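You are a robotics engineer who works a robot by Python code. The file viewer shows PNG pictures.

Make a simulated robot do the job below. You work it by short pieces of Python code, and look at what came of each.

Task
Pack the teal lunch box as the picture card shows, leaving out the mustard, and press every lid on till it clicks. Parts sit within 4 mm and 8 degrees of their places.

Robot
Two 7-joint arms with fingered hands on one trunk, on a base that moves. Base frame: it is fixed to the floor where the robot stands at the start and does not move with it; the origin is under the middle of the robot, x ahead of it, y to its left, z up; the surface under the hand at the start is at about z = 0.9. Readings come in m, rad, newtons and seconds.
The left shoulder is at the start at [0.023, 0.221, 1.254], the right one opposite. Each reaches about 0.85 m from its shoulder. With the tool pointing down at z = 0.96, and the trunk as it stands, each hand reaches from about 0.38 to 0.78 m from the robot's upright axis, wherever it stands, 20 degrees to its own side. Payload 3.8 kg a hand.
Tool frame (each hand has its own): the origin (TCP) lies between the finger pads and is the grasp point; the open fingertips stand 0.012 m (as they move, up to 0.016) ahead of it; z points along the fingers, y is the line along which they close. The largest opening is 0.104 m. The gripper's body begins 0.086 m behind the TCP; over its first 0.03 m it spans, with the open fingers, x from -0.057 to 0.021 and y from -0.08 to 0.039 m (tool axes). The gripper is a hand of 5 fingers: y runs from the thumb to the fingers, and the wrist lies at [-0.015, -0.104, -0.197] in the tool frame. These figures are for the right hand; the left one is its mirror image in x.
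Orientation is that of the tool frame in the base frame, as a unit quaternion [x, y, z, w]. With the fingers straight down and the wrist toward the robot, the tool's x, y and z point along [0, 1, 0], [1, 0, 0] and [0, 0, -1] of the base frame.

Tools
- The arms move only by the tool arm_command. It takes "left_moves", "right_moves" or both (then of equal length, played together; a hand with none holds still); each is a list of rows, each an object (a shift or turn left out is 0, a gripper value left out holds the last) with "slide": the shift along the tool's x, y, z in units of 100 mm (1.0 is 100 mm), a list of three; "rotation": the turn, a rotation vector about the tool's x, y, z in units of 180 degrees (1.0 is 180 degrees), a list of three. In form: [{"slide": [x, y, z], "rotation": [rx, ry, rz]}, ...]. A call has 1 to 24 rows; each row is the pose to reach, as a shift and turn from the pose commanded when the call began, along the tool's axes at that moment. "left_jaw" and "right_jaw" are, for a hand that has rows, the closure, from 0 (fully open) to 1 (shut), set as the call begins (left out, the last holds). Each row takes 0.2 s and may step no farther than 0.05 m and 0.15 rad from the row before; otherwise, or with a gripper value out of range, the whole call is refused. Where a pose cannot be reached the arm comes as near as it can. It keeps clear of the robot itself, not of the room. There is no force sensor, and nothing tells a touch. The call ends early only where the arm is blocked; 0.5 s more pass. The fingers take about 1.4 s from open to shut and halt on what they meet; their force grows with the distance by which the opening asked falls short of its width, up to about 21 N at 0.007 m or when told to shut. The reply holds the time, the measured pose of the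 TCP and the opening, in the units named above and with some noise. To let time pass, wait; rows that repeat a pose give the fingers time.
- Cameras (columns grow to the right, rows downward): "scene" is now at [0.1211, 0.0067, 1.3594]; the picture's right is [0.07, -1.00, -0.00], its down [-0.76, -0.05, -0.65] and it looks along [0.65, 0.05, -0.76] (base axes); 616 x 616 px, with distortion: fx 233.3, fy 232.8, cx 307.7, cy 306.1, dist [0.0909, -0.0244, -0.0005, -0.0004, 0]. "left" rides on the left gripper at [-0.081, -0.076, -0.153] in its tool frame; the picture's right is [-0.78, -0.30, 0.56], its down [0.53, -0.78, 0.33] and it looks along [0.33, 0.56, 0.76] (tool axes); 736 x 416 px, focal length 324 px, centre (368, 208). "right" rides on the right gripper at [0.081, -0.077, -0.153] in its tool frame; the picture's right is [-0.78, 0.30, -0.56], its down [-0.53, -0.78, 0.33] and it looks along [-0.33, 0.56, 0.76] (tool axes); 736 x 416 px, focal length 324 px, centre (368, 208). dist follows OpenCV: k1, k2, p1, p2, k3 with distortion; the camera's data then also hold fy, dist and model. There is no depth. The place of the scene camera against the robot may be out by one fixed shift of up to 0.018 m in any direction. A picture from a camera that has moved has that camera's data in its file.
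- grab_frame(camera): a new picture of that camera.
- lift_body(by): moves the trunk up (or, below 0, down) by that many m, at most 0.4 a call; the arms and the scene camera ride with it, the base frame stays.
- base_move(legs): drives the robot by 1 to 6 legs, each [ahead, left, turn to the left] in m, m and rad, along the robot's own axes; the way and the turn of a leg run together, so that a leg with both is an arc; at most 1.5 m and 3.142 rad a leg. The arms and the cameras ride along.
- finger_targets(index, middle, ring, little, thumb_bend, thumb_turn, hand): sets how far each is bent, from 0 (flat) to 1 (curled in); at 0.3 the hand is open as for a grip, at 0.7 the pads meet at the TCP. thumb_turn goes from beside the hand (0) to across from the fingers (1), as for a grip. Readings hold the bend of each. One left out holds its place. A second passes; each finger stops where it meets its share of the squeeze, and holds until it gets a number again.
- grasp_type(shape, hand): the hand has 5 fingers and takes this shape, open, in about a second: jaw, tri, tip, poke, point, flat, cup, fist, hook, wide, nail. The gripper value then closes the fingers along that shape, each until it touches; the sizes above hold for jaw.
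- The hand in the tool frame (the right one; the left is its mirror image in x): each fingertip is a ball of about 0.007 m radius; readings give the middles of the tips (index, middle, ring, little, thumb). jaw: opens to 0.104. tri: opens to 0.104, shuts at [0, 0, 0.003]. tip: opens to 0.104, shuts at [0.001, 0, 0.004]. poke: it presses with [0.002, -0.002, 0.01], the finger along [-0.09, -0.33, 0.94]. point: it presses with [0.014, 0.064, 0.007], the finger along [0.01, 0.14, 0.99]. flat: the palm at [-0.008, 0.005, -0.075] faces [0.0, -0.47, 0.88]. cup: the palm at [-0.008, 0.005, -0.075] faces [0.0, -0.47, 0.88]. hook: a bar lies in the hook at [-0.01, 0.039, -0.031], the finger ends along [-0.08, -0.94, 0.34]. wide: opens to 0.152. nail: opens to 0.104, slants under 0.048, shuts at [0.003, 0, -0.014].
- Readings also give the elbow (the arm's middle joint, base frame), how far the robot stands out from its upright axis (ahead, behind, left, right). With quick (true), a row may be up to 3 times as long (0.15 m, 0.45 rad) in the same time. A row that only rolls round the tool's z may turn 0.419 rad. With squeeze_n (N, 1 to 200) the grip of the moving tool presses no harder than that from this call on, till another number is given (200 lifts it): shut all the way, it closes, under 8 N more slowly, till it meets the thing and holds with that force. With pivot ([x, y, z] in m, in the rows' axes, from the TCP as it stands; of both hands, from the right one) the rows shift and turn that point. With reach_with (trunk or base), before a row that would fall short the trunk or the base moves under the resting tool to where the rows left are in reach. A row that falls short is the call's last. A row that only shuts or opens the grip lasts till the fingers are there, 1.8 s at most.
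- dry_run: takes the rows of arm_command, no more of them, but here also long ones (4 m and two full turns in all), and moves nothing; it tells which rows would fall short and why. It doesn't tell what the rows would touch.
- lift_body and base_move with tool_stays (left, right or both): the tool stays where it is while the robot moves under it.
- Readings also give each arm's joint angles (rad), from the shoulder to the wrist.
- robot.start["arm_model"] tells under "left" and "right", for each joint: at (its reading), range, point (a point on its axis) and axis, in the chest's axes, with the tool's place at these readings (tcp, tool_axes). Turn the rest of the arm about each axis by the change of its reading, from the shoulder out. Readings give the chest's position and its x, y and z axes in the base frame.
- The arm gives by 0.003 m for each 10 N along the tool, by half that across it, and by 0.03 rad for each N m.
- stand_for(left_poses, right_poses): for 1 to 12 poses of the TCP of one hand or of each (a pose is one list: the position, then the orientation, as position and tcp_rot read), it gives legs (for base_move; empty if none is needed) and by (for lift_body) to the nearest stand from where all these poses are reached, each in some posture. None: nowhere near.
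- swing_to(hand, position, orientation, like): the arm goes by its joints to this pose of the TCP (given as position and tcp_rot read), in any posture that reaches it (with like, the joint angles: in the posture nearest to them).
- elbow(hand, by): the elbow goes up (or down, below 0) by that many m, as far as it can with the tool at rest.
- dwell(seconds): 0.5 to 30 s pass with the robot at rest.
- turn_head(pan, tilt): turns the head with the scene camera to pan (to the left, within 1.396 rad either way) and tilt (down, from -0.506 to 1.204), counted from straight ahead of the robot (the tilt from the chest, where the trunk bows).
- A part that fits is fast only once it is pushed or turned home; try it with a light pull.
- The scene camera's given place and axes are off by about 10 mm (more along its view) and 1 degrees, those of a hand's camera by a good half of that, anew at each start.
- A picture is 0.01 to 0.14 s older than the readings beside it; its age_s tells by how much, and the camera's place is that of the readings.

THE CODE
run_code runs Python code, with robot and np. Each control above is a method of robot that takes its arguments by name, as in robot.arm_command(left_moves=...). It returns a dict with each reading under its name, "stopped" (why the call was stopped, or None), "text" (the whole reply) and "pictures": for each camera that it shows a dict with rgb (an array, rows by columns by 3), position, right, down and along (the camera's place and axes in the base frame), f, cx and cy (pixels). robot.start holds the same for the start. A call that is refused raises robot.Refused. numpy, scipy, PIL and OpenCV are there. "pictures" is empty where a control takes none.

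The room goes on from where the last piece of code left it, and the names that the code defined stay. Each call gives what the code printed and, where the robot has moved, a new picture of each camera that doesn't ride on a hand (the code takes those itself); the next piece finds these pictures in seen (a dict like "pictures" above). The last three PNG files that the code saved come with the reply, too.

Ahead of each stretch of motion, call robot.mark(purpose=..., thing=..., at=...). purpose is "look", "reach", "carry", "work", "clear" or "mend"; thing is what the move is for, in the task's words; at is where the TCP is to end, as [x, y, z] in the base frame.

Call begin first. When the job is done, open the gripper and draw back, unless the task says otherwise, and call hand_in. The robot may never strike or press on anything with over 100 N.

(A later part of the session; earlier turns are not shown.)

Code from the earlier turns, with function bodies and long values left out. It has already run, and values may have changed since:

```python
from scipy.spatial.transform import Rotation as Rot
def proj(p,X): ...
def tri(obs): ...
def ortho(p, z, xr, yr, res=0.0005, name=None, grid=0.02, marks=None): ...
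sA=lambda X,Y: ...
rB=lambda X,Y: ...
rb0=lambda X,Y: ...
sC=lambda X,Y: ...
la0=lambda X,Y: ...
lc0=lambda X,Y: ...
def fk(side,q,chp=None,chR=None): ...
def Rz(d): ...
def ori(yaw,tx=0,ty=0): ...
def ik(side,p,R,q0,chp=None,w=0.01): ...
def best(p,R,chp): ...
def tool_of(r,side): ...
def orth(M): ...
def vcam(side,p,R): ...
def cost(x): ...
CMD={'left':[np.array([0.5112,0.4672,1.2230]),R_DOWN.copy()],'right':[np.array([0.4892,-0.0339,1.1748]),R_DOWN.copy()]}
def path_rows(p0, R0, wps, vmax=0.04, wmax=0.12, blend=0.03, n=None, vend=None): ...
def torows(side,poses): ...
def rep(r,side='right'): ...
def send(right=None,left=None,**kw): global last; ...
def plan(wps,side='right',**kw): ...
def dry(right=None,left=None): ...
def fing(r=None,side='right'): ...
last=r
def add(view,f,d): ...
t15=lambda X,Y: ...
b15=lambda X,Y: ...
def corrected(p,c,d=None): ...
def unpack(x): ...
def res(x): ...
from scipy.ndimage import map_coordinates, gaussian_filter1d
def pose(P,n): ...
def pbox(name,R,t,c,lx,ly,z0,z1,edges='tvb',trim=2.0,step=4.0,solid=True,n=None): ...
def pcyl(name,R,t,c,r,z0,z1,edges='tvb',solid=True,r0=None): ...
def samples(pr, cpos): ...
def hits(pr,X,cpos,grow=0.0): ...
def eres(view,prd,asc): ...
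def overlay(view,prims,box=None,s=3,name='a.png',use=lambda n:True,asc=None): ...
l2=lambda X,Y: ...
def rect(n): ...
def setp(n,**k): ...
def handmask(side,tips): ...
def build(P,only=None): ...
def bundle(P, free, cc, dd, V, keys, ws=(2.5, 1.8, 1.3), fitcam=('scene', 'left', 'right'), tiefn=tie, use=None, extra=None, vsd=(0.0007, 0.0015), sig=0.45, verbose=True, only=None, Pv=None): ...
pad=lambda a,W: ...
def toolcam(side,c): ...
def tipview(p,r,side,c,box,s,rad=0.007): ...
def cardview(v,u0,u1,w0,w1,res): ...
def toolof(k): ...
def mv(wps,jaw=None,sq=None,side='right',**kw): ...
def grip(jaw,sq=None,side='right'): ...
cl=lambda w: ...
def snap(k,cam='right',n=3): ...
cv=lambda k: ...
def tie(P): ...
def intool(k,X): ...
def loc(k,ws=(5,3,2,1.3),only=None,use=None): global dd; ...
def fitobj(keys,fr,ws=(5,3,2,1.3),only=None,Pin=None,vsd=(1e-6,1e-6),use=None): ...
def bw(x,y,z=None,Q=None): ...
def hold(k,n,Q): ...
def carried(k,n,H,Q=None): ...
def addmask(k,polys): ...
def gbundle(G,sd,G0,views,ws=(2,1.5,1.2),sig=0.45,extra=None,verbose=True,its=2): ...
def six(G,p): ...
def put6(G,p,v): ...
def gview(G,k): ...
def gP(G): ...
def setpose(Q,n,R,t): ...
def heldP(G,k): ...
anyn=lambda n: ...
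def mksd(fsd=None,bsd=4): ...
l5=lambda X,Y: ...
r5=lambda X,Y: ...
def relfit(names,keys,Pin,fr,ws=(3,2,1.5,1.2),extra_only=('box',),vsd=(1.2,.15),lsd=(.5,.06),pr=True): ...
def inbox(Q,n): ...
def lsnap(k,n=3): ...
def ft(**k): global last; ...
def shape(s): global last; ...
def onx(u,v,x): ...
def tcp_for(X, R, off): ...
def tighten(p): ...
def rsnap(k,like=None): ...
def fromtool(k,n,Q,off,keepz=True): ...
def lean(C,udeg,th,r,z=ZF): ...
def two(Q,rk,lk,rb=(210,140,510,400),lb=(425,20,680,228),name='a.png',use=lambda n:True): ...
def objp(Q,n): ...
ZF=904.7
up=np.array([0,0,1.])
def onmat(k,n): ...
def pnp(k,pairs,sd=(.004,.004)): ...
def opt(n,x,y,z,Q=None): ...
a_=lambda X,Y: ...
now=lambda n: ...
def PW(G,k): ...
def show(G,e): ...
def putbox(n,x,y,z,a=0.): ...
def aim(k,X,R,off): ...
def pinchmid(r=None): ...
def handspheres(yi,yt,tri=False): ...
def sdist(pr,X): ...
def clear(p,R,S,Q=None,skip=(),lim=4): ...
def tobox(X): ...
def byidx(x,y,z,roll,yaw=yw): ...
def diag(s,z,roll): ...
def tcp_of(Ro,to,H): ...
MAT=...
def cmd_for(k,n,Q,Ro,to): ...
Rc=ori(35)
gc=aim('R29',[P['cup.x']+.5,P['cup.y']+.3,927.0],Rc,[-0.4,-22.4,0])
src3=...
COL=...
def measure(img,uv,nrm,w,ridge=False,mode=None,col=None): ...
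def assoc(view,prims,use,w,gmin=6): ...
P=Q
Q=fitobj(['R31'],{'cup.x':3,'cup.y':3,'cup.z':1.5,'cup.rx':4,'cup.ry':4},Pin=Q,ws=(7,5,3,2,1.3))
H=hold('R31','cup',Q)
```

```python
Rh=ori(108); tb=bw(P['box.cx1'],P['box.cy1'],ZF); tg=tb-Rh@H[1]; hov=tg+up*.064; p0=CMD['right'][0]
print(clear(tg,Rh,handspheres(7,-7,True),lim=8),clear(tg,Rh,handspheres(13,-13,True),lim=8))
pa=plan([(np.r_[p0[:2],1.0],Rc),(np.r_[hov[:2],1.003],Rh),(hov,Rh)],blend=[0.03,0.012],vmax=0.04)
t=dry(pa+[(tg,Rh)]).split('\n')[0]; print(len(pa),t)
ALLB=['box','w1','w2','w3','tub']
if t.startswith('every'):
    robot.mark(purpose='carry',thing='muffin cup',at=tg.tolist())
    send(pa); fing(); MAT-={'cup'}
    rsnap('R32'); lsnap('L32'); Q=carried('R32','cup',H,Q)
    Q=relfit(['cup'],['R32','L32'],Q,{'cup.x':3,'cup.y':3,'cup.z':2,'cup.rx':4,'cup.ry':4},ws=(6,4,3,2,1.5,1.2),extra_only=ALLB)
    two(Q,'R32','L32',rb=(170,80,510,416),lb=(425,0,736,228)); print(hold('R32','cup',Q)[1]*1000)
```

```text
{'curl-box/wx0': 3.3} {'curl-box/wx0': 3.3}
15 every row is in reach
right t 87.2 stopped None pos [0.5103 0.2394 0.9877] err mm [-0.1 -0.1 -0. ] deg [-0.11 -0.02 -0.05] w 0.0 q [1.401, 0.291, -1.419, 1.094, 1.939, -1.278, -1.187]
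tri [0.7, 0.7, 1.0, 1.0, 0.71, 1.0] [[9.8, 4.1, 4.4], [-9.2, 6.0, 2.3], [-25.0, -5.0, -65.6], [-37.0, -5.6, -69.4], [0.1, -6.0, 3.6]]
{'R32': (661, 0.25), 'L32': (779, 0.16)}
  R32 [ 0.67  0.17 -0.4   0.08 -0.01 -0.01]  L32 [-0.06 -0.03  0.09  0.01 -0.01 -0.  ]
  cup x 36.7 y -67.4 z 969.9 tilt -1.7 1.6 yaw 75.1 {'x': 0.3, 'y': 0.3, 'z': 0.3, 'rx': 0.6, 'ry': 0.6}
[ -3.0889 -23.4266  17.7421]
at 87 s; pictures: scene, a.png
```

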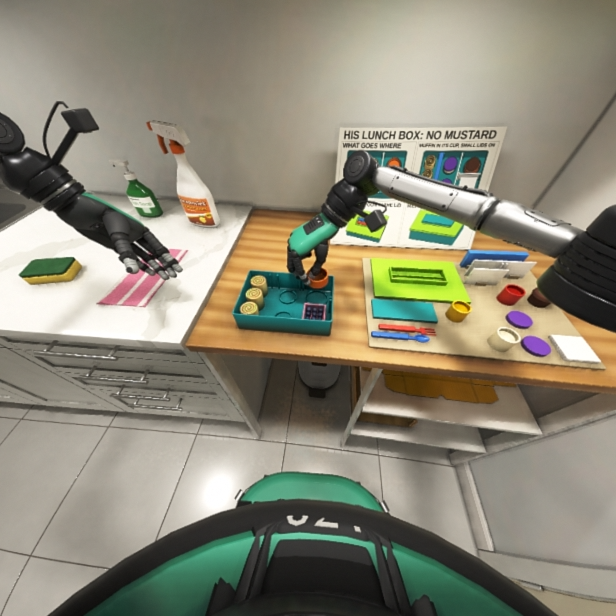

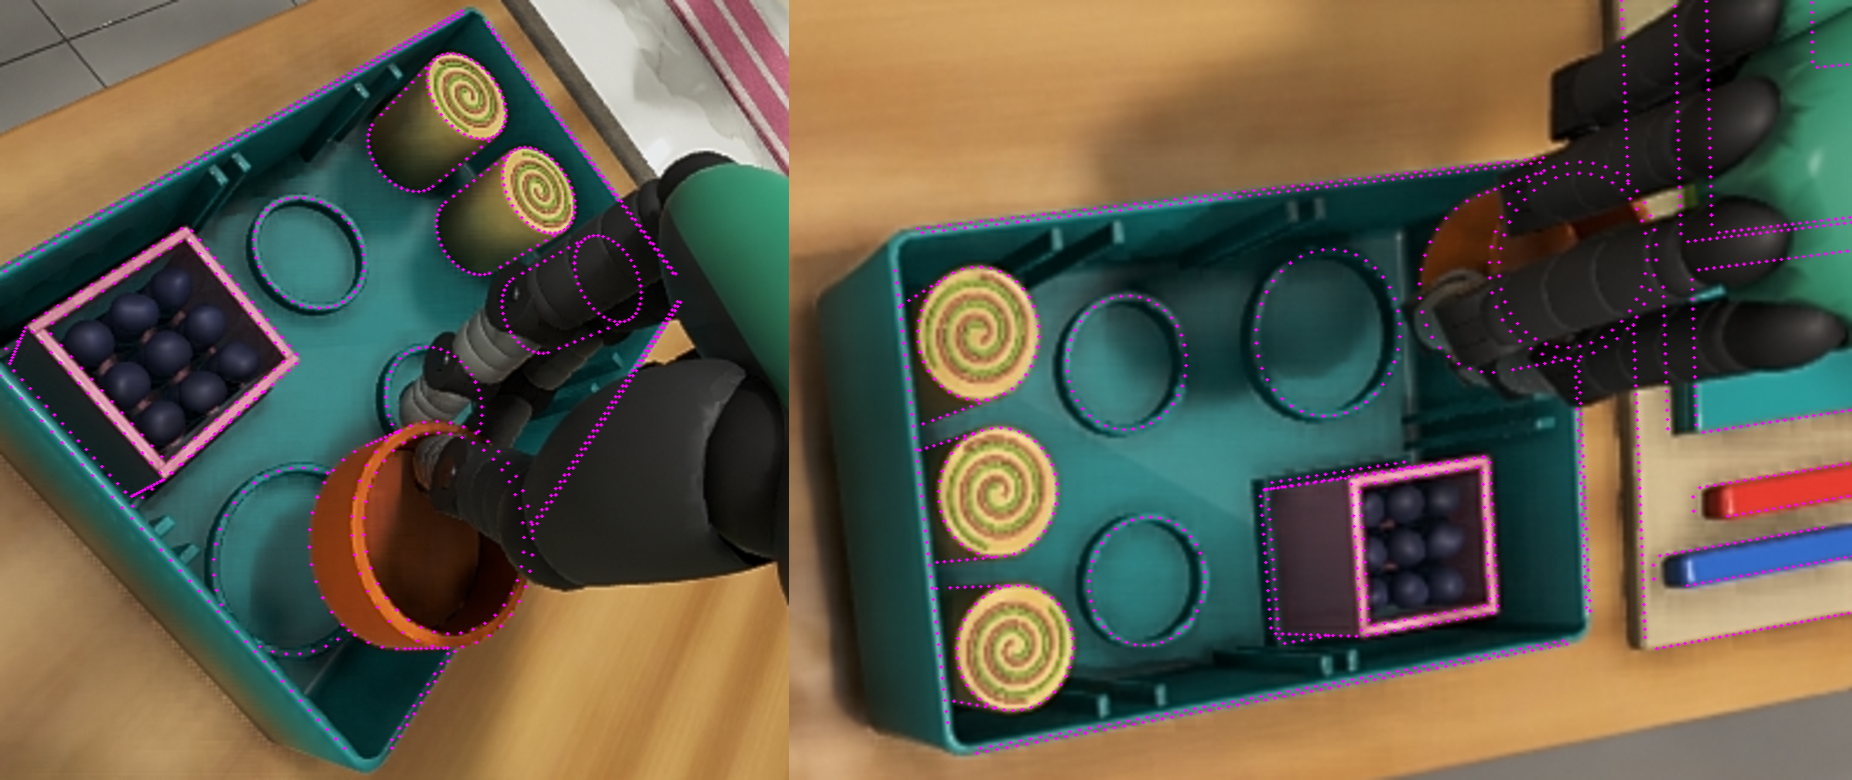

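```python
def level(Q,n):
    R,t=pose(Q,n); z=R[:,2]; ax=np.cross(z,[0,0,1]); s=np.linalg.norm(ax); return Rot.from_rotvec(ax/max(s,1e-9)*np.arcsin(s)).as_matrix()@R
tg,Rh,pt,Rtr,H2=cmd_for('R32','cup',Q,level(Q,'cup'),bw(P['box.cx1'],P['box.cy1'],ZF))
print(clear(pt,Rtr,handspheres(7,-7,True),lim=8))
mv([(tg+up*.03,Rh),(tg,Rh)],vmax=0.016,blend=0.005); fing()
rsnap('R33','R32'); lsnap('L33'); Q=carried('R33','cup',H2,Q)
Q=relfit(['cup'],['R33','L33'],Q,{'cup.x':2,'cup.y':2,'cup.z':2,'cup.rx':3,'cup.ry':3},ws=(4,3,2,1.5,1.2),extra_only=ALLB)
two(Q,'R33','L33',rb=(170,80,510,416)); print(H2[1]*1000,hold('R33','cup',Q)[1]*1000)
```

```text
{'curl-box/wx0': 1.5}
right t 89.0 stopped None pos [0.5112 0.2378 0.9239] err mm [ 0.3 -0.5  0.4] deg [-0.04 -0.25  0.05] w 0.0 q [1.283, 0.258, -1.405, 0.991, 1.92, -1.23, -1.312]
tri [0.69, 0.7, 1.0, 1.0, 0.7, 1.0] [[8.3, 3.9, 5.0], [-9.2, 6.0, 2.3], [-25.0, -5.0, -65.6], [-37.1, -4.6, -72.2], [0.1, -6.0, 3.6]]
{'R33': (546, 0.27), 'L33': (710, 0.16)}
  R33 [ 0.49  1.07 -1.12  0.14  0.01  0.05]  L33 [-0.04  0.31  0.03  0.   -0.01 -0.01]
  cup x 37.1 y -68.6 z 905.3 tilt -3.0 0.0 yaw 75.2 {'x': 0.4, 'y': 0.7, 'z': 0.9, 'rx': 0.9, 'ry': 1.7}
[ -3.0889 -23.4266  17.7421] [ -3.0723 -24.0112  17.9309]
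at 89 s; pictures: scene, a.png
```

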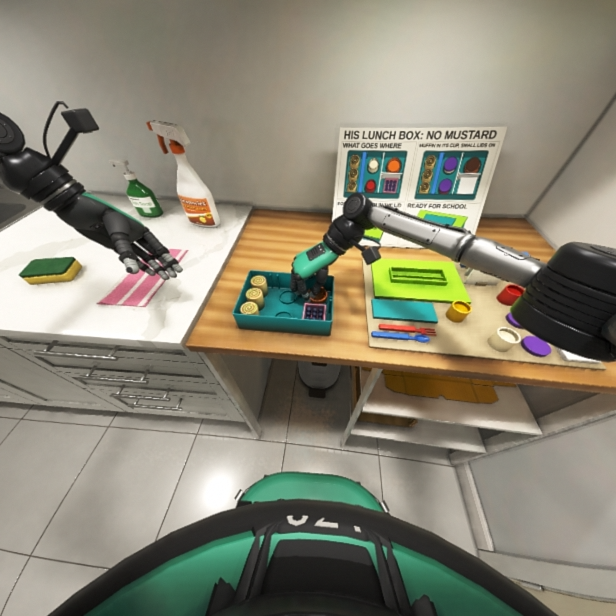

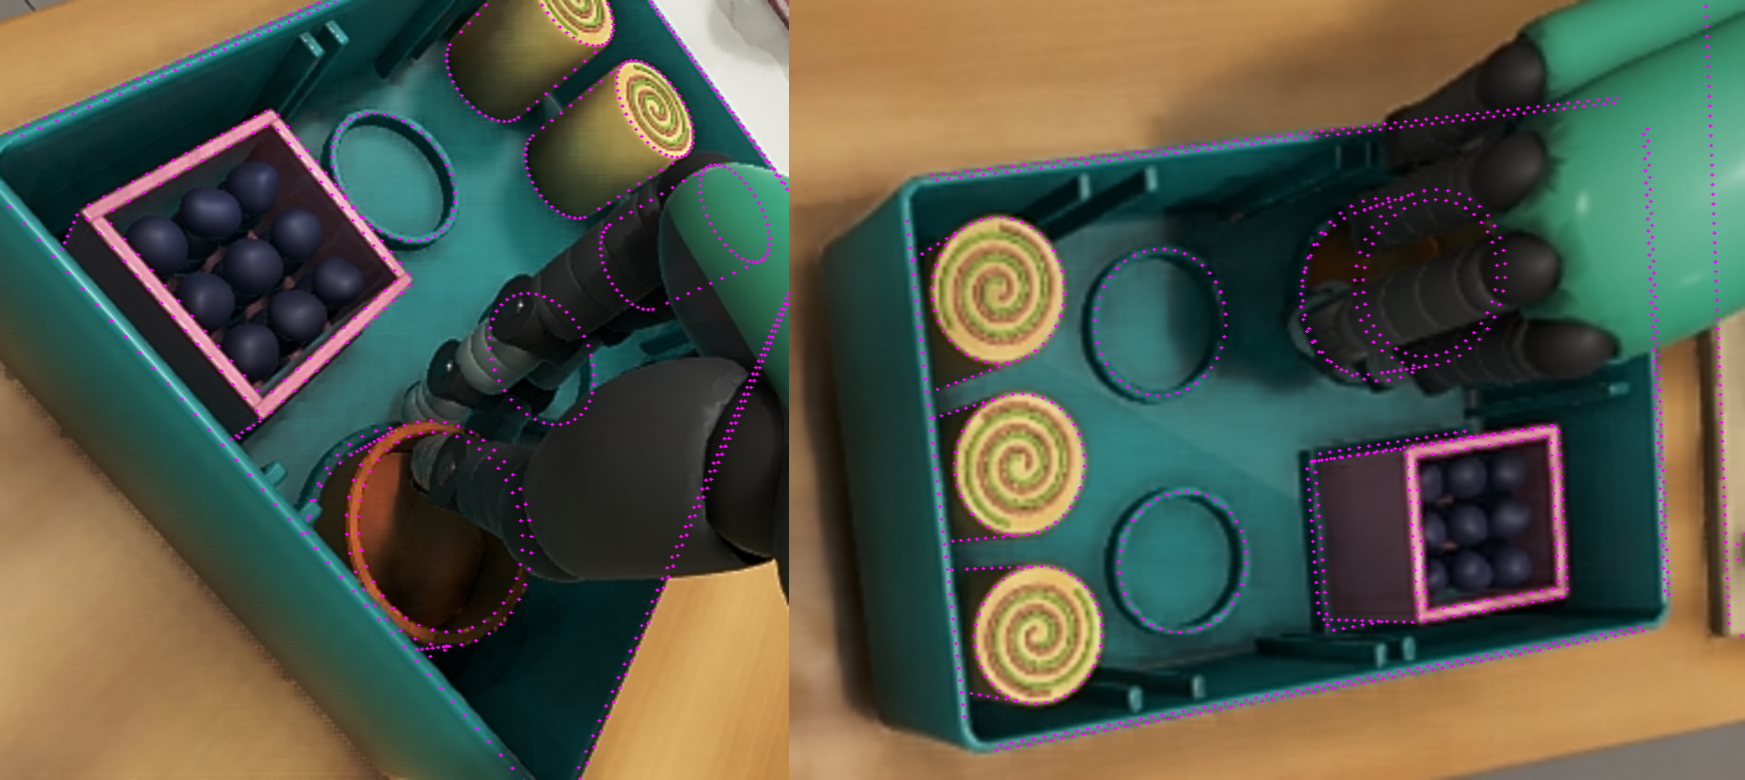

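```python
robot.mark(purpose='clear',thing='muffin cup',at=(CMD['right'][0]+up*.07).tolist())
grip(cl(13),10)
p0,R0_=CMD['right']; Rm=ori(65)
gm=tcp_for([P['mayo.x'],P['mayo.y'],P['zm']+35.5-6],Rm,[0,-1,3.7])-[0.001,0.0005,0.0003]; hov=gm+up*.04
pa=plan([(np.r_[p0[:2],0.995],R0_),(np.r_[hov[:2]+[0,0.02],1.0],Rm),(hov,Rm)],blend=[0.025,0.02],vmax=0.042)
print(len(pa),dry(pa+[(gm,Rm)]).split('\n')[0],clear(gm,Rm,handspheres(31,-32,True),lim=6))
robot.mark(purpose='reach',thing='white sauce pot',at=gm.tolist())
send(pa); fing()
rsnap('R34'); lsnap('L34'); putbox('cup',P['box.cx1'],P['box.cy1'],ZF); ALLB.append('cup')
loc('R34',use=lambda k,n:onmat(k,n) and not n.startswith('mayo'))
Q=fitobj(['R34'],{'mayo.x':3,'mayo.y':3}); print(intool('R34',[Q['mayo.x'],Q['mayo.y'],P['zm']+35.5]))
Q=relfit(['cup'],['L34'],Q,{'cup.x':2,'cup.y':2,'cup.z':1},extra_only=ALLB)
two(Q,'R34','L34',rb=(170,80,510,416))
```

```text
right t 90.5 stopped None pos [0.5113 0.2375 0.9239] err mm [ 0.4 -0.8  0.4] deg [-0.04 -0.25  0.05] w 0.0109 q [1.283, 0.258, -1.405, 0.993, 1.92, -1.23, -1.312]
tri [0.64, 0.65, 0.96, 0.97, 0.66, 1.0] [[9.1, 13.6, 5.0], [-8.7, 13.2, 3.8], [-25.3, -6.9, -55.8], [-36.1, -7.9, -62.3], [0.4, -15.0, 3.0]]
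14 every row is in reach {'thb-mayo': 5.7}
right t 93.7 stopped None pos [ 0.4105 -0.1632  0.9794] err mm [ 0.6  0.6 -0.6] deg [0.27 0.17 0.04] w 0.0109 q [1.157, 1.539, -1.323, 1.745, 2.121, -1.03, -1.152]
tri [0.64, 0.65, 0.95, 0.96, 0.66, 1.0] [[9.1, 13.6, 5.0], [-8.7, 13.2, 3.8], [-24.7, -6.8, -54.9], [-37.6, -8.0, -62.0], [0.0, -13.9, 3.0]]
R34 dv [ 0.3 -1.   0. ] [-0.02 -0.01  0.06] tool-cmd [ 1.6  1.4 -0.7] [0.34 0.11 0.07]
{'R34': (89, 0.28)}
mayo.x 410.45(0.2); mayo.y -163.03(0.1)
[ 0.5215 -1.2011 36.726 ]
{'L34': (922, 0.17)}
  L34 [-0.02  0.14 -0.06  0.   -0.02 -0.01]
  cup x 36.1 y -68.3 z 904.6 tilt 0.0 0.0 yaw 0.0 {'x': 0.2, 'y': 0.8, 'z': 0.8}
at 94 s; pictures: scene, a.png
```

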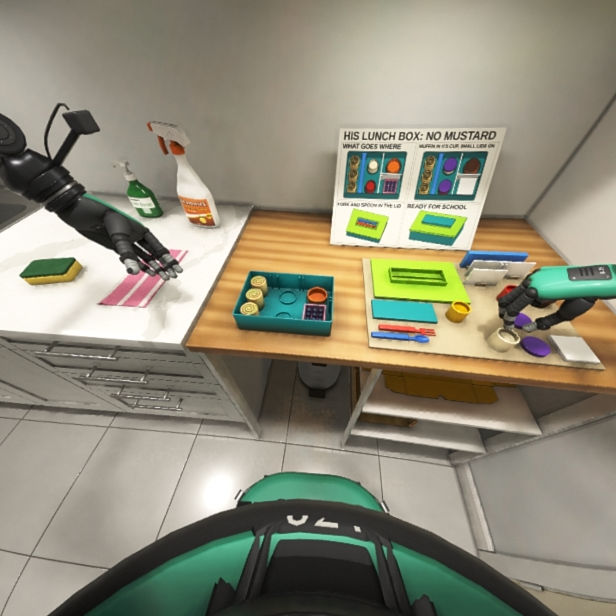

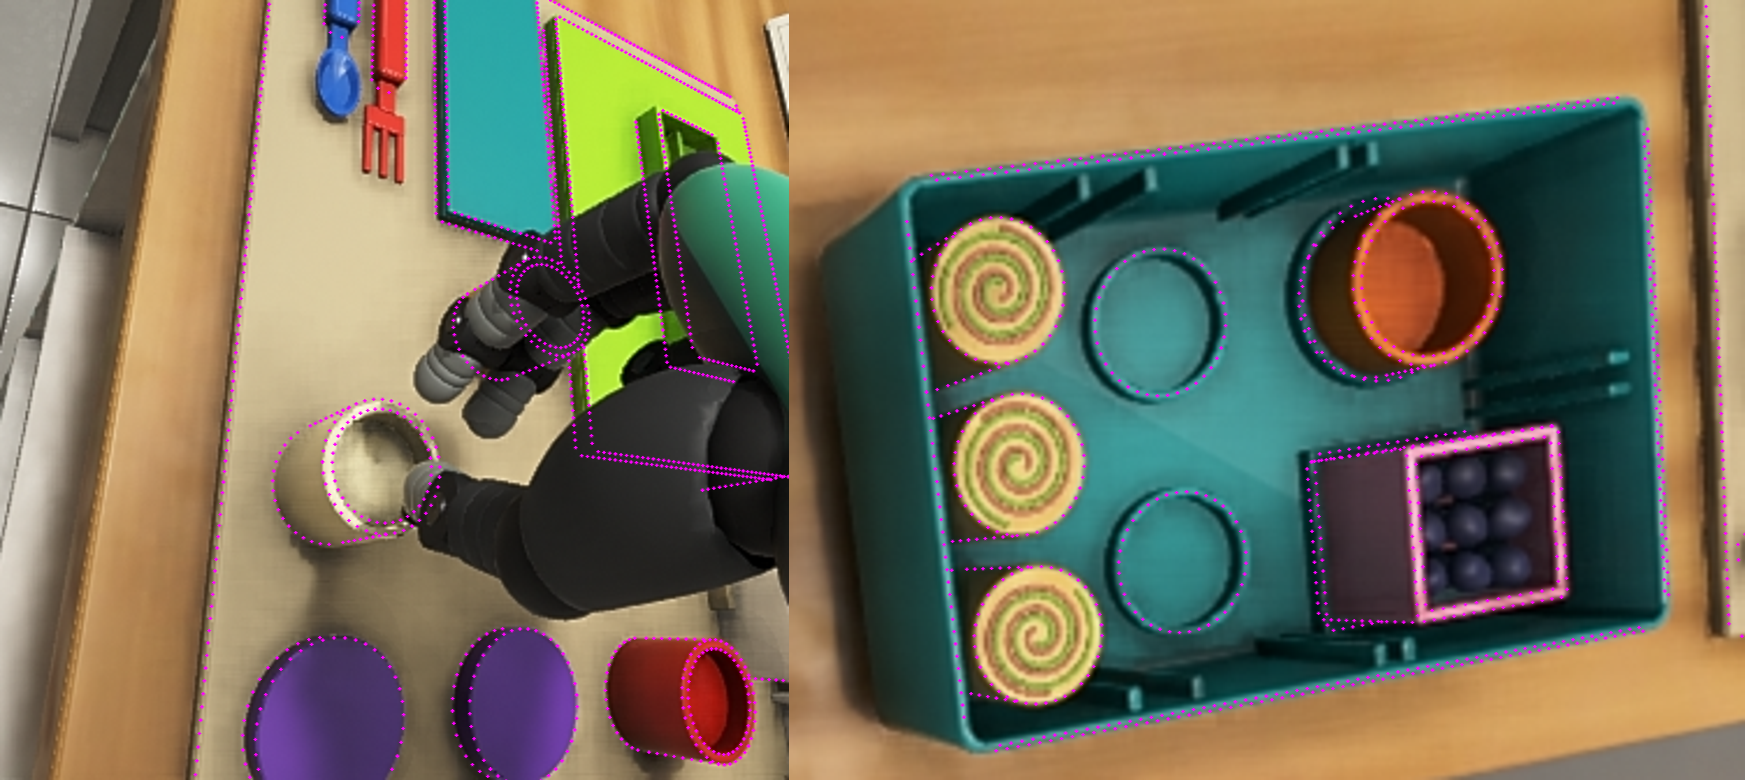

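```python
P=Q
gm=aim('R34',[P['mayo.x'],P['mayo.y'],P['zm']+35.5-6],Rm,[0,-1,3.7]); gm[2]=0.940; p0=CMD['right'][0]
send([(p0+(gm-p0)*f,Rm) for f in (.04,.13,.3,.52,.75,.92,1)],right_jaw=cl(52),squeeze_n=10); fing()
rsnap('R35','R34'); loc('R35',ws=(3,2,1.3),use=lambda k,n:onmat(k,n) and not n.startswith('mayo'))
Q=fitobj(['R35'],{'mayo.x':3,'mayo.y':3}); o=intool('R35',[Q['mayo.x'],Q['mayo.y'],P['zm']+35.5]); print(o)
if abs(o[0])<3 and abs(o[1])<4:
    grip(1.0,10)
    rsnap('R36','R35'); loc('R36',ws=(3,2,1.3),use=lambda k,n:onmat(k,n) and not n.startswith('mayo'))
    Q=fitobj(['R36'],{'mayo.x':3,'mayo.y':3},Pin=Q); H=hold('R36','mayo',Q); print(H[1]*1000)
    overlay(cv('R36'),build(Q),(240,140,500,400),3,'a.png')
```

```text
right t 95.6 stopped None pos [ 0.4098 -0.163   0.9403] err mm [0.5 0.5 0.3] deg [0.05 0.22 0.18] w 0.0508 q [1.094, 1.506, -1.358, 1.707, 2.129, -0.951, -1.22]
tri [0.5, 0.49, 0.95, 0.96, 0.5, 1.0] [[7.8, 32.9, 3.6], [-9.0, 34.1, 4.1], [-24.7, -6.8, -54.9], [-37.6, -8.0, -62.0], [0.4, -34.1, 3.0]]
R35 dv [ 0.7 -0.9  0.4] [ 0.03 -0.04 -0.13] tool-cmd [ 1.1  0.7 -0.3] [0.24 0.18 0.13]
{'R35': (99, 0.29)}
mayo.x 409.81(0.1); mayo.y -163.48(0.1)
[ 0.2621 -0.8433 -2.9339]
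right t 97.3 stopped None pos [ 0.41   -0.1631  0.9407] err mm [0.7 0.4 0.7] deg [0.05 0.22 0.18] w 0.0294 q [1.094, 1.506, -1.358, 1.707, 2.129, -0.951, -1.22]
tri [0.59, 0.59, 0.99, 1.0, 0.58, 1.0] [[9.2, 21.0, 4.1], [-8.1, 20.6, 3.9], [-24.5, -6.8, -61.4], [-35.8, -7.0, -66.2], [-0.5, -24.7, 3.4]]
R36 dv [ 0.8 -0.8  0.1] [ 0.02 -0.05 -0.13] tool-cmd [ 1.3  0.6 -0.1] [0.23 0.17 0.12]
{'R36': (66, 0.19)}
mayo.x 410.07(0.2); mayo.y -162.90(0.1)
[ 0.3063 -0.2934 32.7457]
at 97 s; pictures: scene, a.png
```

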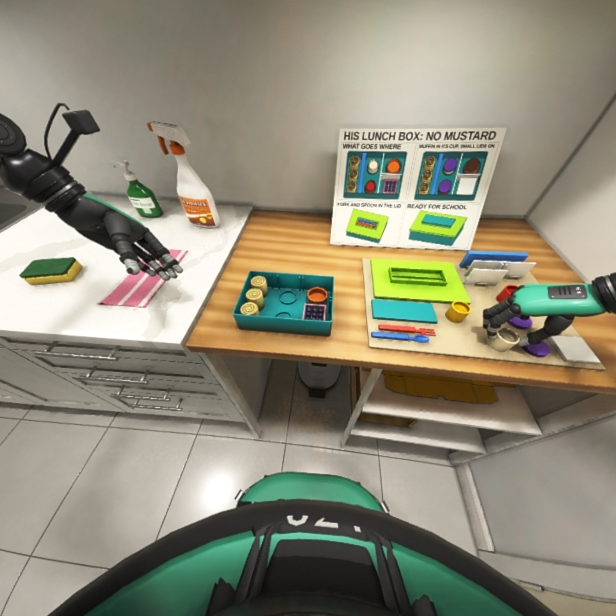

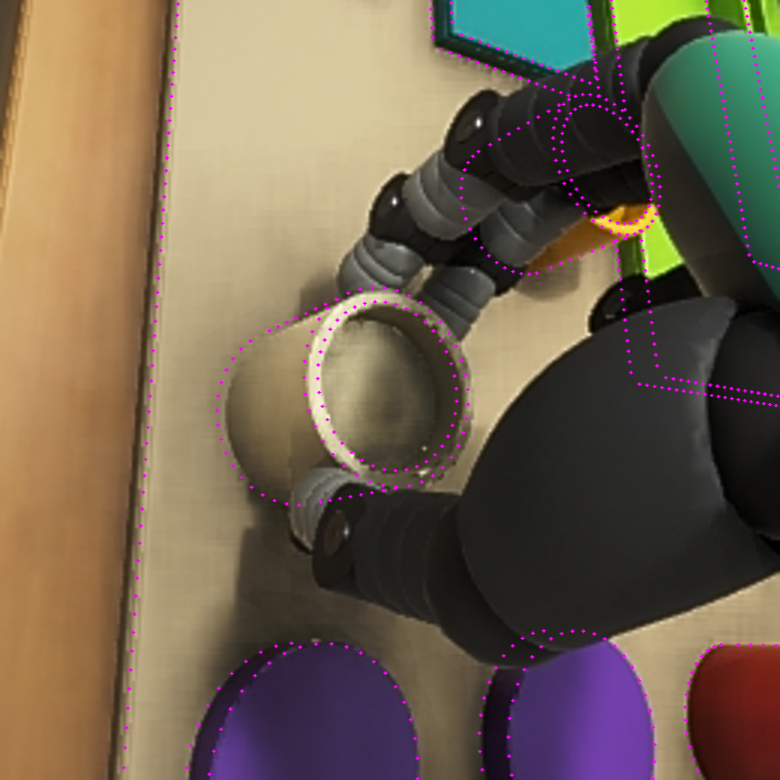

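```python
def carry(n,H,Rh,tb,key,thing,zh=0.064,zc=None,fr=None,rb=(170,80,510,416),lb=(425,0,736,228),dxy=(0,0),ws=(6,4,3,2,1.5,1.2),vmax=0.04):
    global Q
    tg=tb-Rh@H[1]; hov=tg+up*zh+np.r_[dxy,0]; p0,R0_=CMD['right']; zc=zc or max(hov[2]+.006,p0[2]+.075)
    pa=plan([(np.r_[p0[:2],zc],R0_),(np.r_[hov[:2],max(hov[2]+.006,zc-.01)],Rh),(hov,Rh)],blend=[0.025,0.015],vmax=vmax)
    t=dry(pa+[(tg,Rh)]).split('\n')[0]; print(len(pa),t)
    if not t.startswith('every'): return
    robot.mark(purpose='carry',thing=thing,at=tg.tolist())
    send(pa); fing(); MAT.discard(n)
    rsnap('R'+key); lsnap('L'+key); Q=carried('R'+key,n,H,Q)
    Q=relfit([n],['R'+key,'L'+key],Q,fr or {n+'.x':3,n+'.y':3,n+'.z':2,n+'.rx':4,n+'.ry':4},ws=ws,extra_only=ALLB)
    two(Q,'R'+key,'L'+key,rb=rb,lb=lb); print(hold('R'+key,n,Q)[1]*1000)
Rh=ori(88); tb=bw(P['box.rx1'],P['box.ry1'],ZF)
print(clear(tb-Rh@H[1],Rh,handspheres(21,-25,True),lim=8),clear(tb-Rh@H[1],Rh,handspheres(29,-30,True),lim=8))
carry('mayo',H,Rh,tb,'37','white sauce pot',zc=1.018)
```

```text
{'curl-box/wx0': 7.9} {'curl-box/wx0': 7.9}
16 every row is in reach
right t 100.9 stopped None pos [0.5238 0.2944 1.0015] err mm [0.3 0.3 0.1] deg [-0.23  0.   -0.06] w 0.0287 q [1.419, 0.229, -1.424, 1.148, 1.765, -1.077, -0.733]
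tri [0.59, 0.59, 1.0, 1.0, 0.58, 1.0] [[9.2, 21.0, 4.1], [-9.3, 21.8, 3.6], [-25.4, -4.3, -65.4], [-36.7, -5.0, -70.1], [0.1, -23.9, 2.4]]
{'R37': (725, 0.25), 'L37': (776, 0.15)}
  R37 [-0.07  2.   -0.27 -0.01 -0.06 -0.1 ]  L37 [-0.01 -0.02 -0.12 -0.   -0.02  0.01]
  mayo x 37.9 y 9.4 z 969.9 tilt -0.8 -1.7 yaw 25.1 {'x': 0.3, 'y': 0.3, 'z': 0.4, 'rx': 0.6, 'ry': 0.5}
[-1.0743 -0.4437 30.8763]
at 101 s; pictures: scene, a.png
```

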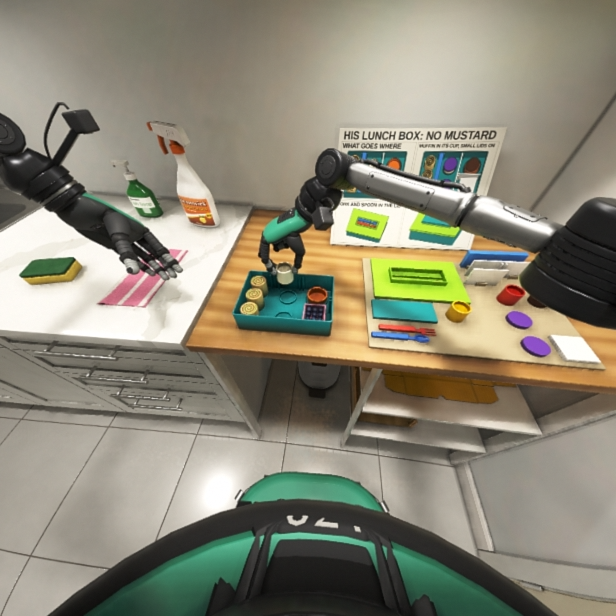

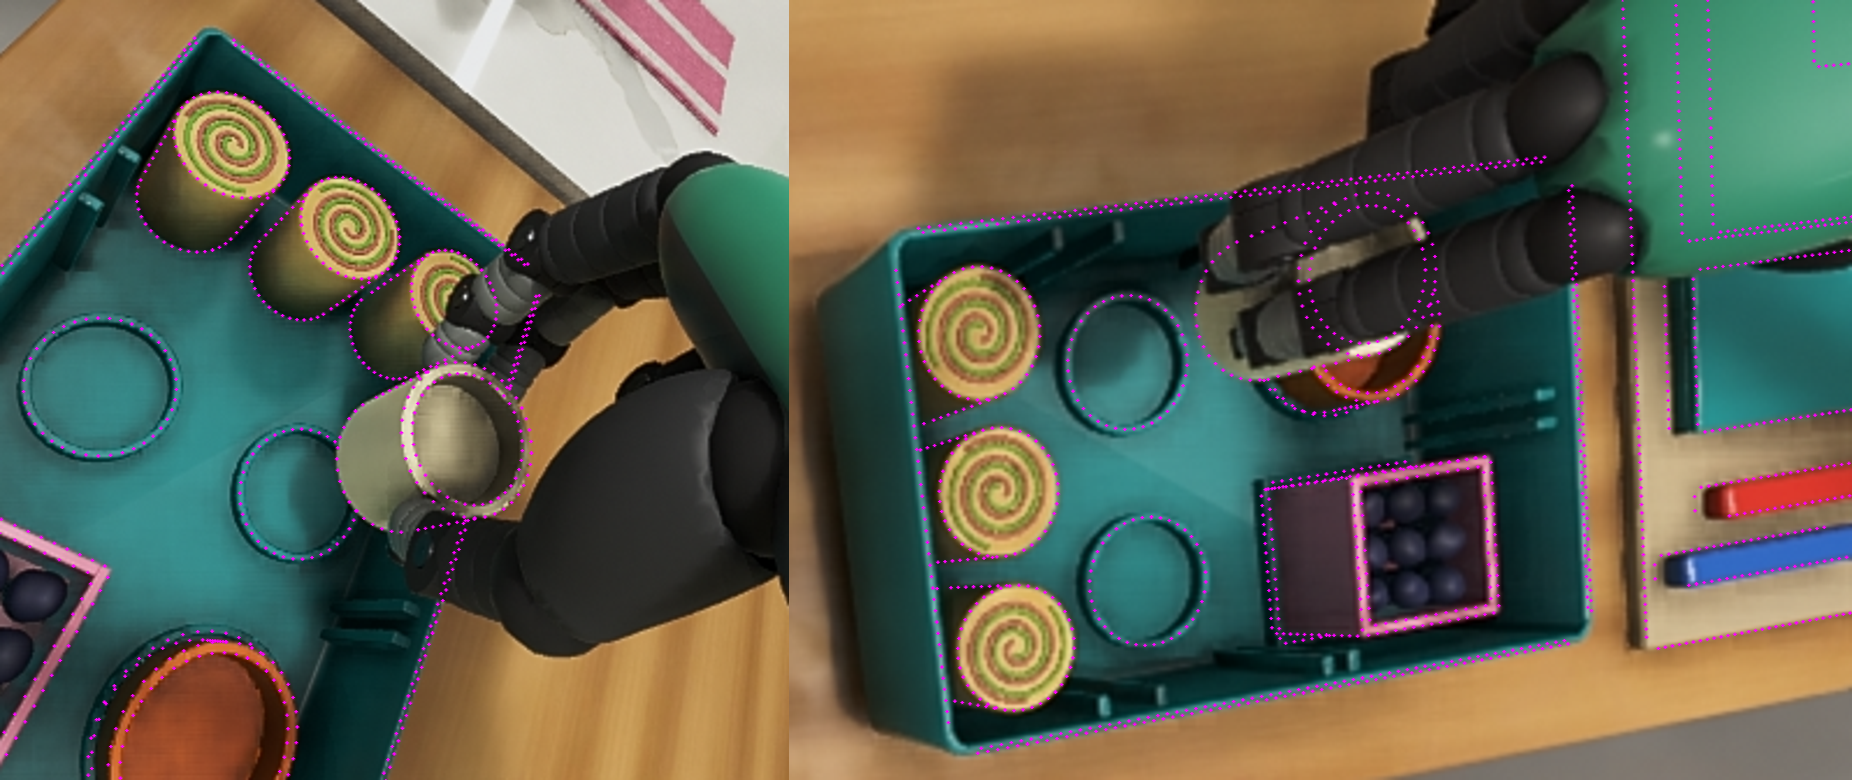

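```python
def step(n,kfrom,key,Ro,to,via=None,vmax=0.016,fr=None,rb=(170,80,510,416),lb=(425,20,680,228),ws=(4,3,2,1.5,1.2),S=None,useL=True):
    global Q
    tg,Rh,pt,Rtr,H2=cmd_for('R'+kfrom,n,Q,Ro,to)
    if S is not None: print('clear',clear(pt,Rtr,S,skip=(n,),lim=5))
    mv(([(tg+up*via,Rh)] if via else [])+[(tg,Rh)],vmax=vmax,blend=0.005); fing()
    rsnap('R'+key,'R'+kfrom); lsnap('L'+key); Q=carried('R'+key,n,H2,Q)
    Q=relfit([n],['R'+key]+(['L'+key] if useL else []),Q,fr or {n+'.x':1.5,n+'.y':1.5,n+'.z':.7,n+'.rx':1.5,n+'.ry':1.5},ws=ws,extra_only=ALLB)
    two(Q,'R'+key,'L'+key,rb=rb,lb=lb); print('hold',H2[1]*1000,hold('R'+key,n,Q)[1]*1000,'tool-cmd',((toolof('R'+key)[0]-CMD['right'][0])*1000).round(1))
print((toolof('R37')[0]-CMD['right'][0])*1000)
step('mayo','37','38',level(Q,'mayo'),bw(P['box.rx1'],P['box.ry1'],ZF+7.5),via=0.03)
```

```text
[ 0.5237  2.6781 -0.6565]
right t 102.5 stopped None pos [0.5237 0.2923 0.9428] err mm [ 1.1  0.5 -0.9] deg [ 0.1   0.08 -0.07] w 0.0287 q [1.316, 0.195, -1.422, 1.054, 1.754, -1.042, -0.822]
tri [0.59, 0.59, 1.0, 1.0, 0.58, 1.0] [[9.2, 21.0, 4.1], [-9.3, 21.8, 3.6], [-25.4, -4.3, -65.4], [-36.7, -5.0, -70.1], [0.1, -23.9, 2.4]]
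{'R38': (603, 0.24), 'L38': (722, 0.16)}
  R38 [ 0.08  1.03 -0.27 -0.01 -0.03 -0.17]  L38 [-0.01  0.25 -0.03 -0.   -0.02  0.  ]
  mayo x 36.2 y 6.9 z 912.2 tilt 0.2 0.0 yaw 25.0 {'x': 0.3, 'y': 0.4, 'z': 0.5, 'rx': 0.6, 'ry': 0.5}
hold [-1.0743 -0.4437 30.8763] [-1.1925 -0.3192 31.1788] tool-cmd [ 0.6  2.4 -0.4]
at 103 s; pictures: scene, a.png
```

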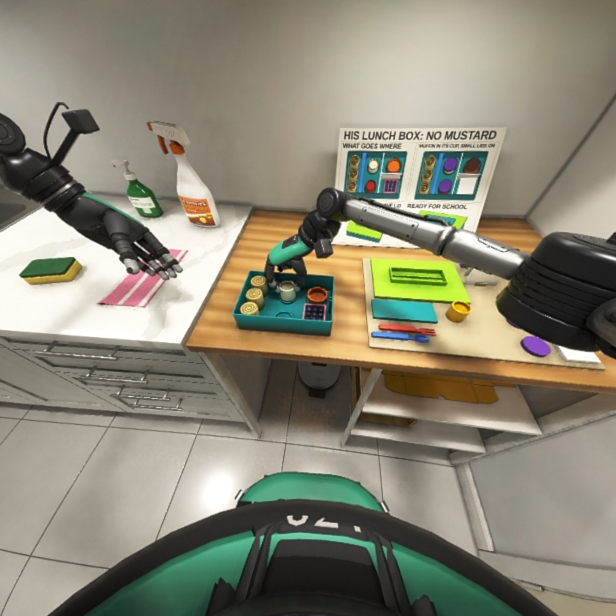

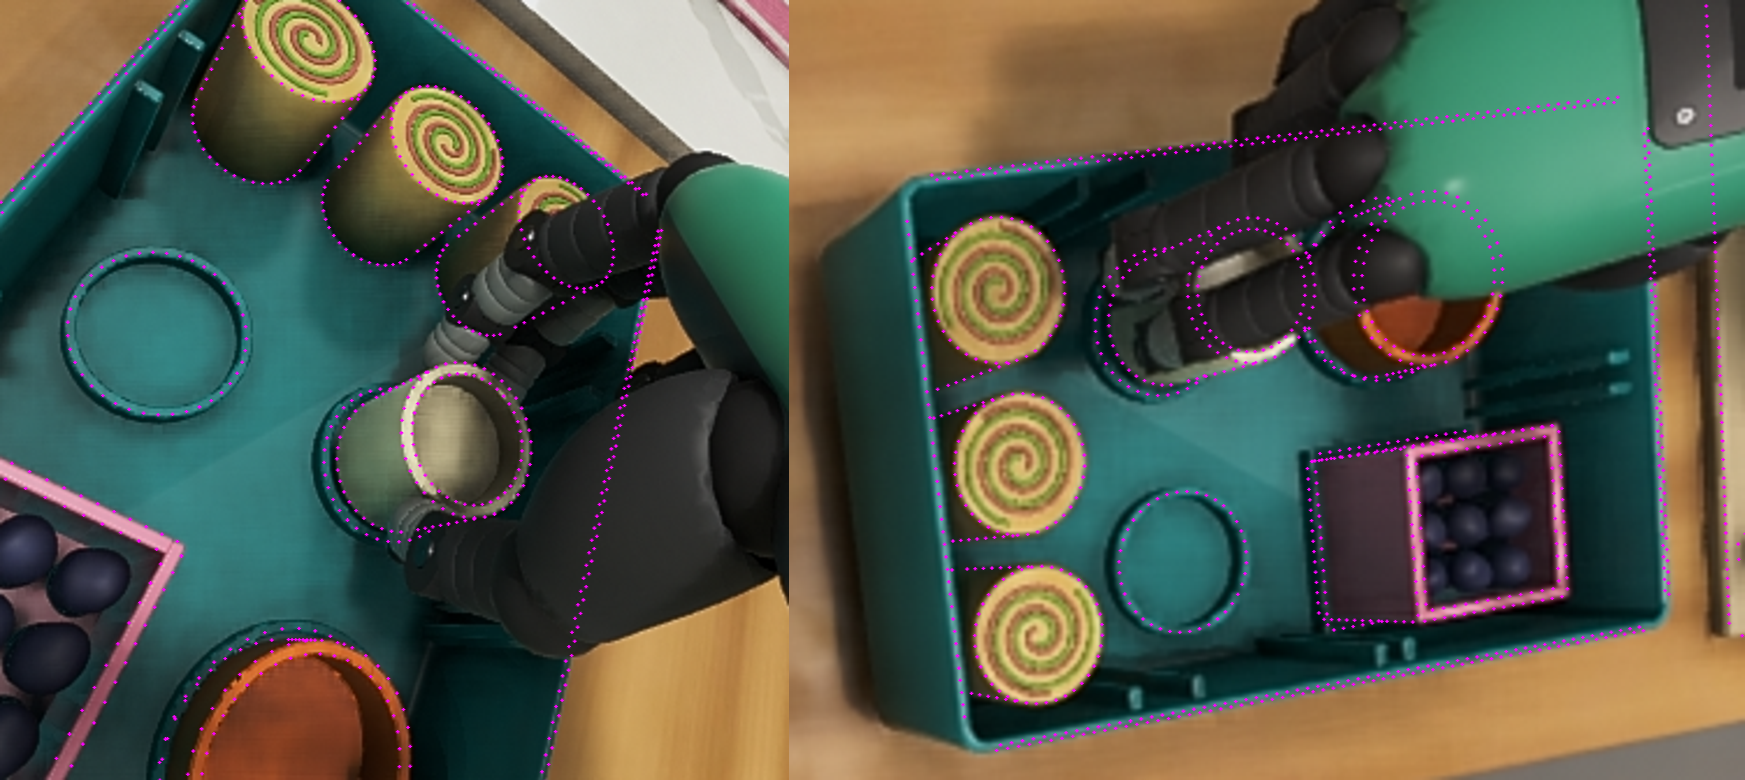

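```python
tg,Rh,pt,Rtr,H2=cmd_for('R38','mayo',Q,level(Q,'mayo'),bw(P['box.rx1']-.5,P['box.ry1'],ZF-.2))
mv([(tg,Rh)],n=3); fing()
robot.mark(purpose='clear',thing='white sauce pot',at=(tg+up*.06).tolist())
grip(cl(44),10)
putbox('mayo',P['box.rx1']-.5,P['box.ry1'],ZF); ALLB.append('mayo')
p0,R0_=CMD['right']; Rm=ori(45)
gm=tcp_for([P['red.x'],P['red.y'],P['zm']+35.5-6],Rm,[0,-1,3.7])-[0.001,0.0005,0.0003]; hov=gm+up*.04
pa=plan([(np.r_[p0[:2],1.0],R0_),(np.r_[hov[:2]+[0,0.02],1.003],Rm),(hov,Rm)],blend=[0.025,0.02],vmax=0.042)
print(len(pa),dry(pa+[(gm,Rm)]).split('\n')[0],clear(gm,Rm,handspheres(32,-33,True),lim=6))
robot.mark(purpose='reach',thing='red sauce pot',at=gm.tolist())
send(pa); fing()
rsnap('R39'); lsnap('L39')
loc('R39',use=lambda k,n:onmat(k,n) and not n.startswith('red'))
Q=fitobj(['R39'],{'red.x':3,'red.y':3}); print(intool('R39',[Q['red.x'],Q['red.y'],P['zm']+35.5]))
Q=relfit(['mayo'],['L39'],Q,{'mayo.x':2,'mayo.y':2,'mayo.z':1},extra_only=ALLB)
two(Q,'R39','L39',rb=(170,80,510,416))
```

```text
right t 103.4 stopped None pos [0.5232 0.2914 0.9366] err mm [ 1.3 -0.6  0.5] deg [ 0.31  0.2  -0.07] w 0.0287 q [1.304, 0.19, -1.424, 1.047, 1.749, -1.033, -0.831]
tri [0.59, 0.59, 1.0, 1.0, 0.58, 1.0] [[9.2, 21.0, 4.1], [-9.3, 21.8, 3.6], [-25.4, -4.3, -65.4], [-36.7, -5.0, -70.1], [0.1, -23.9, 2.4]]
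right t 104.9 stopped None pos [0.5215 0.2937 0.9363] err mm [-0.4  1.7  0.2] deg [ 0.3   0.09 -0.07] w 0.0424 q [1.302, 0.194, -1.424, 1.051, 1.747, -1.031, -0.829]
tri [0.52, 0.53, 0.97, 0.97, 0.54, 1.0] [[7.6, 28.9, 4.8], [-8.8, 29.5, 3.8], [-25.0, -7.7, -58.4], [-36.0, -8.3, -62.4], [0.7, -29.9, 3.4]]
17 every row is in reach {}
right t 108.7 stopped None pos [ 0.5394 -0.2383  0.9811] err mm [-0.  -0.5  1.1] deg [0.34 0.23 0.44] w 0.0423 q [1.255, 1.182, -1.285, 1.127, 2.016, -1.082, -1.023]
tri [0.52, 0.53, 0.95, 0.96, 0.54, 1.0] [[7.6, 28.9, 4.8], [-8.8, 29.5, 3.8], [-24.8, -7.3, -55.3], [-35.8, -8.3, -61.6], [0.7, -29.9, 3.4]]
R39 dv [ 0.4 -0.8  1. ] [-0.16  0.03 -0.03] tool-cmd [ 1.4  1.2 -0.6] [0.19 0.27 0.24]
{'R39': (101, 0.23)}
red.x 538.78(0.1); red.y -236.50(0.1)
[ 1.3224 -1.2764 36.8127]
{'L39': (987, 0.18)}
  L39 [-0.01  0.18  0.07  0.01 -0.02 -0.01]
  mayo x 35.2 y 7.2 z 904.5 tilt 0.0 0.0 yaw 0.0 {'x': 0.2, 'y': 0.7, 'z': 0.9}
at 109 s; pictures: scene, a.png
```

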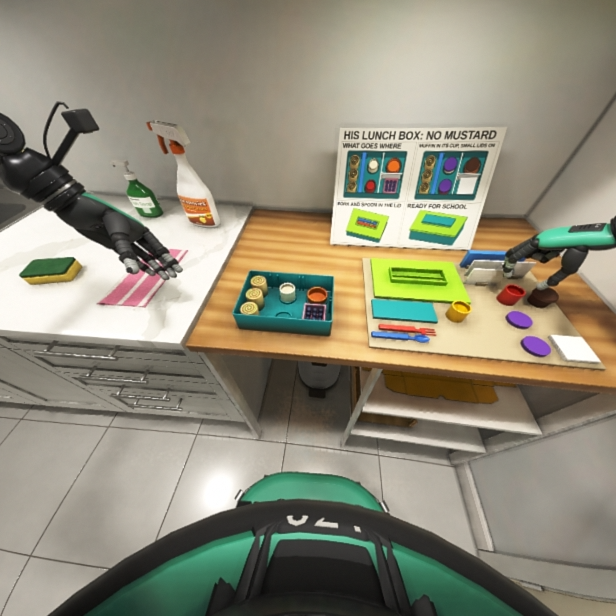

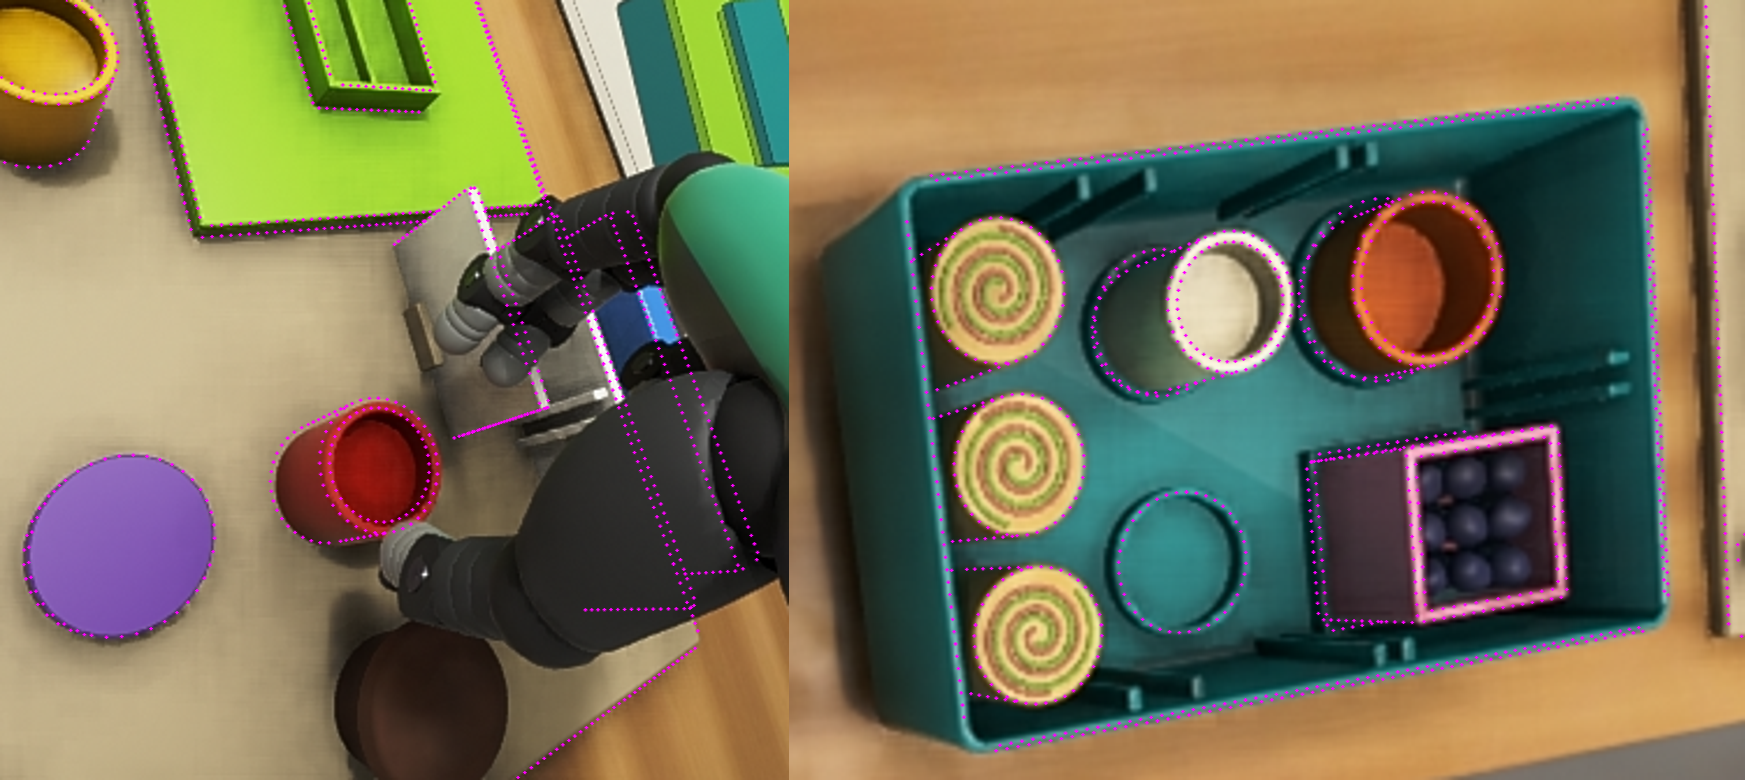

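```python
P=Q
gm=aim('R39',[P['red.x']+.4,P['red.y']-.4,P['zm']+35.5-6],Rm,[0,-1,3.7]); gm[2]=0.940; p0=CMD['right'][0]
send([(p0+(gm-p0)*f,Rm) for f in (.1,.35,.65,.88,1)],right_jaw=cl(51),squeeze_n=10); fing()
rsnap('R40','R39'); loc('R40',ws=(3,2,1.3),use=lambda k,n:onmat(k,n) and not n.startswith('red'))
Q=fitobj(['R40'],{'red.x':3,'red.y':3}); o=intool('R40',[Q['red.x'],Q['red.y'],P['zm']+35.5]); print(o)
if abs(o[0])<3 and abs(o[1])<4:
    grip(1.0,10)
    rsnap('R41','R40'); loc('R41',ws=(3,2,1.3),use=lambda k,n:onmat(k,n) and not n.startswith('red'))
    Q=fitobj(['R41'],{'red.x':3,'red.y':3},Pin=Q); H=hold('R41','red',Q); print(H[1]*1000)
    Rh=ori(88); tb=bw(-P['box.rx1'],P['box.ry1'],ZF)
    print(clear(tb-Rh@H[1],Rh,handspheres(21,-25,True),lim=8),clear(tb-Rh@H[1],Rh,handspheres(29,-30,True),lim=8))
    if 0.025<last['right_grip_width']<0.038: carry('red',H,Rh,tb,'42','red sauce pot',zc=1.018,dxy=(0,-.002))
```

```text
right t 110.1 stopped None pos [ 0.5385 -0.2375  0.9404] err mm [ 0.  -0.1  0.4] deg [0.24 0.27 0.44] w 0.0492 q [1.175, 1.154, -1.279, 1.093, 2.04, -1.018, -1.082]
tri [0.5, 0.5, 0.95, 0.96, 0.51, 1.0] [[8.1, 32.0, 4.9], [-8.9, 32.2, 3.1], [-24.8, -7.3, -55.3], [-35.8, -8.3, -61.6], [0.0, -33.5, 2.8]]
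R40 dv [-0.1  0.3  1.7] [-0.1  -0.05 -0.1 ] tool-cmd [0.6 1.3 0. ] [0.01 0.27 0.28]
{'R40': (107, 0.3)}
red.x 539.05(0.1); red.y -238.24(0.1)
[-1.4975 -1.5486 -2.5812]
right t 111.6 stopped None pos [ 0.5383 -0.2376  0.9404] err mm [-0.2 -0.2  0.4] deg [0.24 0.27 0.44] w 0.0288 q [1.175, 1.154, -1.279, 1.093, 2.04, -1.018, -1.08]
tri [0.6, 0.59, 0.98, 0.99, 0.57, 1.0] [[8.7, 20.0, 3.8], [-9.3, 22.2, 3.7], [-25.3, -6.8, -59.5], [-35.6, -6.6, -65.9], [-0.2, -25.3, 2.4]]
R41 dv [-0.2  0.4  1.7] [-0.14 -0.02 -0.06] tool-cmd [0.2 1.2 0. ] [-0.01  0.27  0.2 ]
{'R41': (82, 0.27)}
red.x 539.18(0.1); red.y -238.13(0.1)
[-1.7622 -0.937  32.9193]
{'thb-tub': 7.8} {'thb-tub': 4.9}
18 every row is in reach
right t 115.7 stopped None pos [0.45   0.2965 1.0014] err mm [ 0.6  0.8 -0.2] deg [ 0.11 -0.23  0.05] w 0.0276 q [1.4, 0.389, -1.461, 1.548, 1.644, -1.0, -0.468]
tri [0.6, 0.59, 1.0, 1.0, 0.58, 1.0] [[8.5, 19.4, 3.6], [-9.3, 22.2, 3.7], [-24.9, -3.8, -66.1], [-36.9, -5.8, -69.9], [-0.2, -25.3, 2.4]]
{'R42': (383, 0.19), 'L42': (735, 0.18)}
  R42 [ 0.28  0.68 -0.71 -0.06  0.01 -0.06]  L42 [-0.19  0.19 -0.11 -0.01 -0.02  0.01]
  red x -35.8 y 7.6 z 970.2 tilt 0.0 -1.0 yaw 45.2 {'x': 0.3, 'y': 0.4, 'z': 0.5, 'rx': 0.7, 'ry': 0.6}
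[-1.7893 -1.0649 31.2979]
at 116 s; pictures: scene, a.png
```

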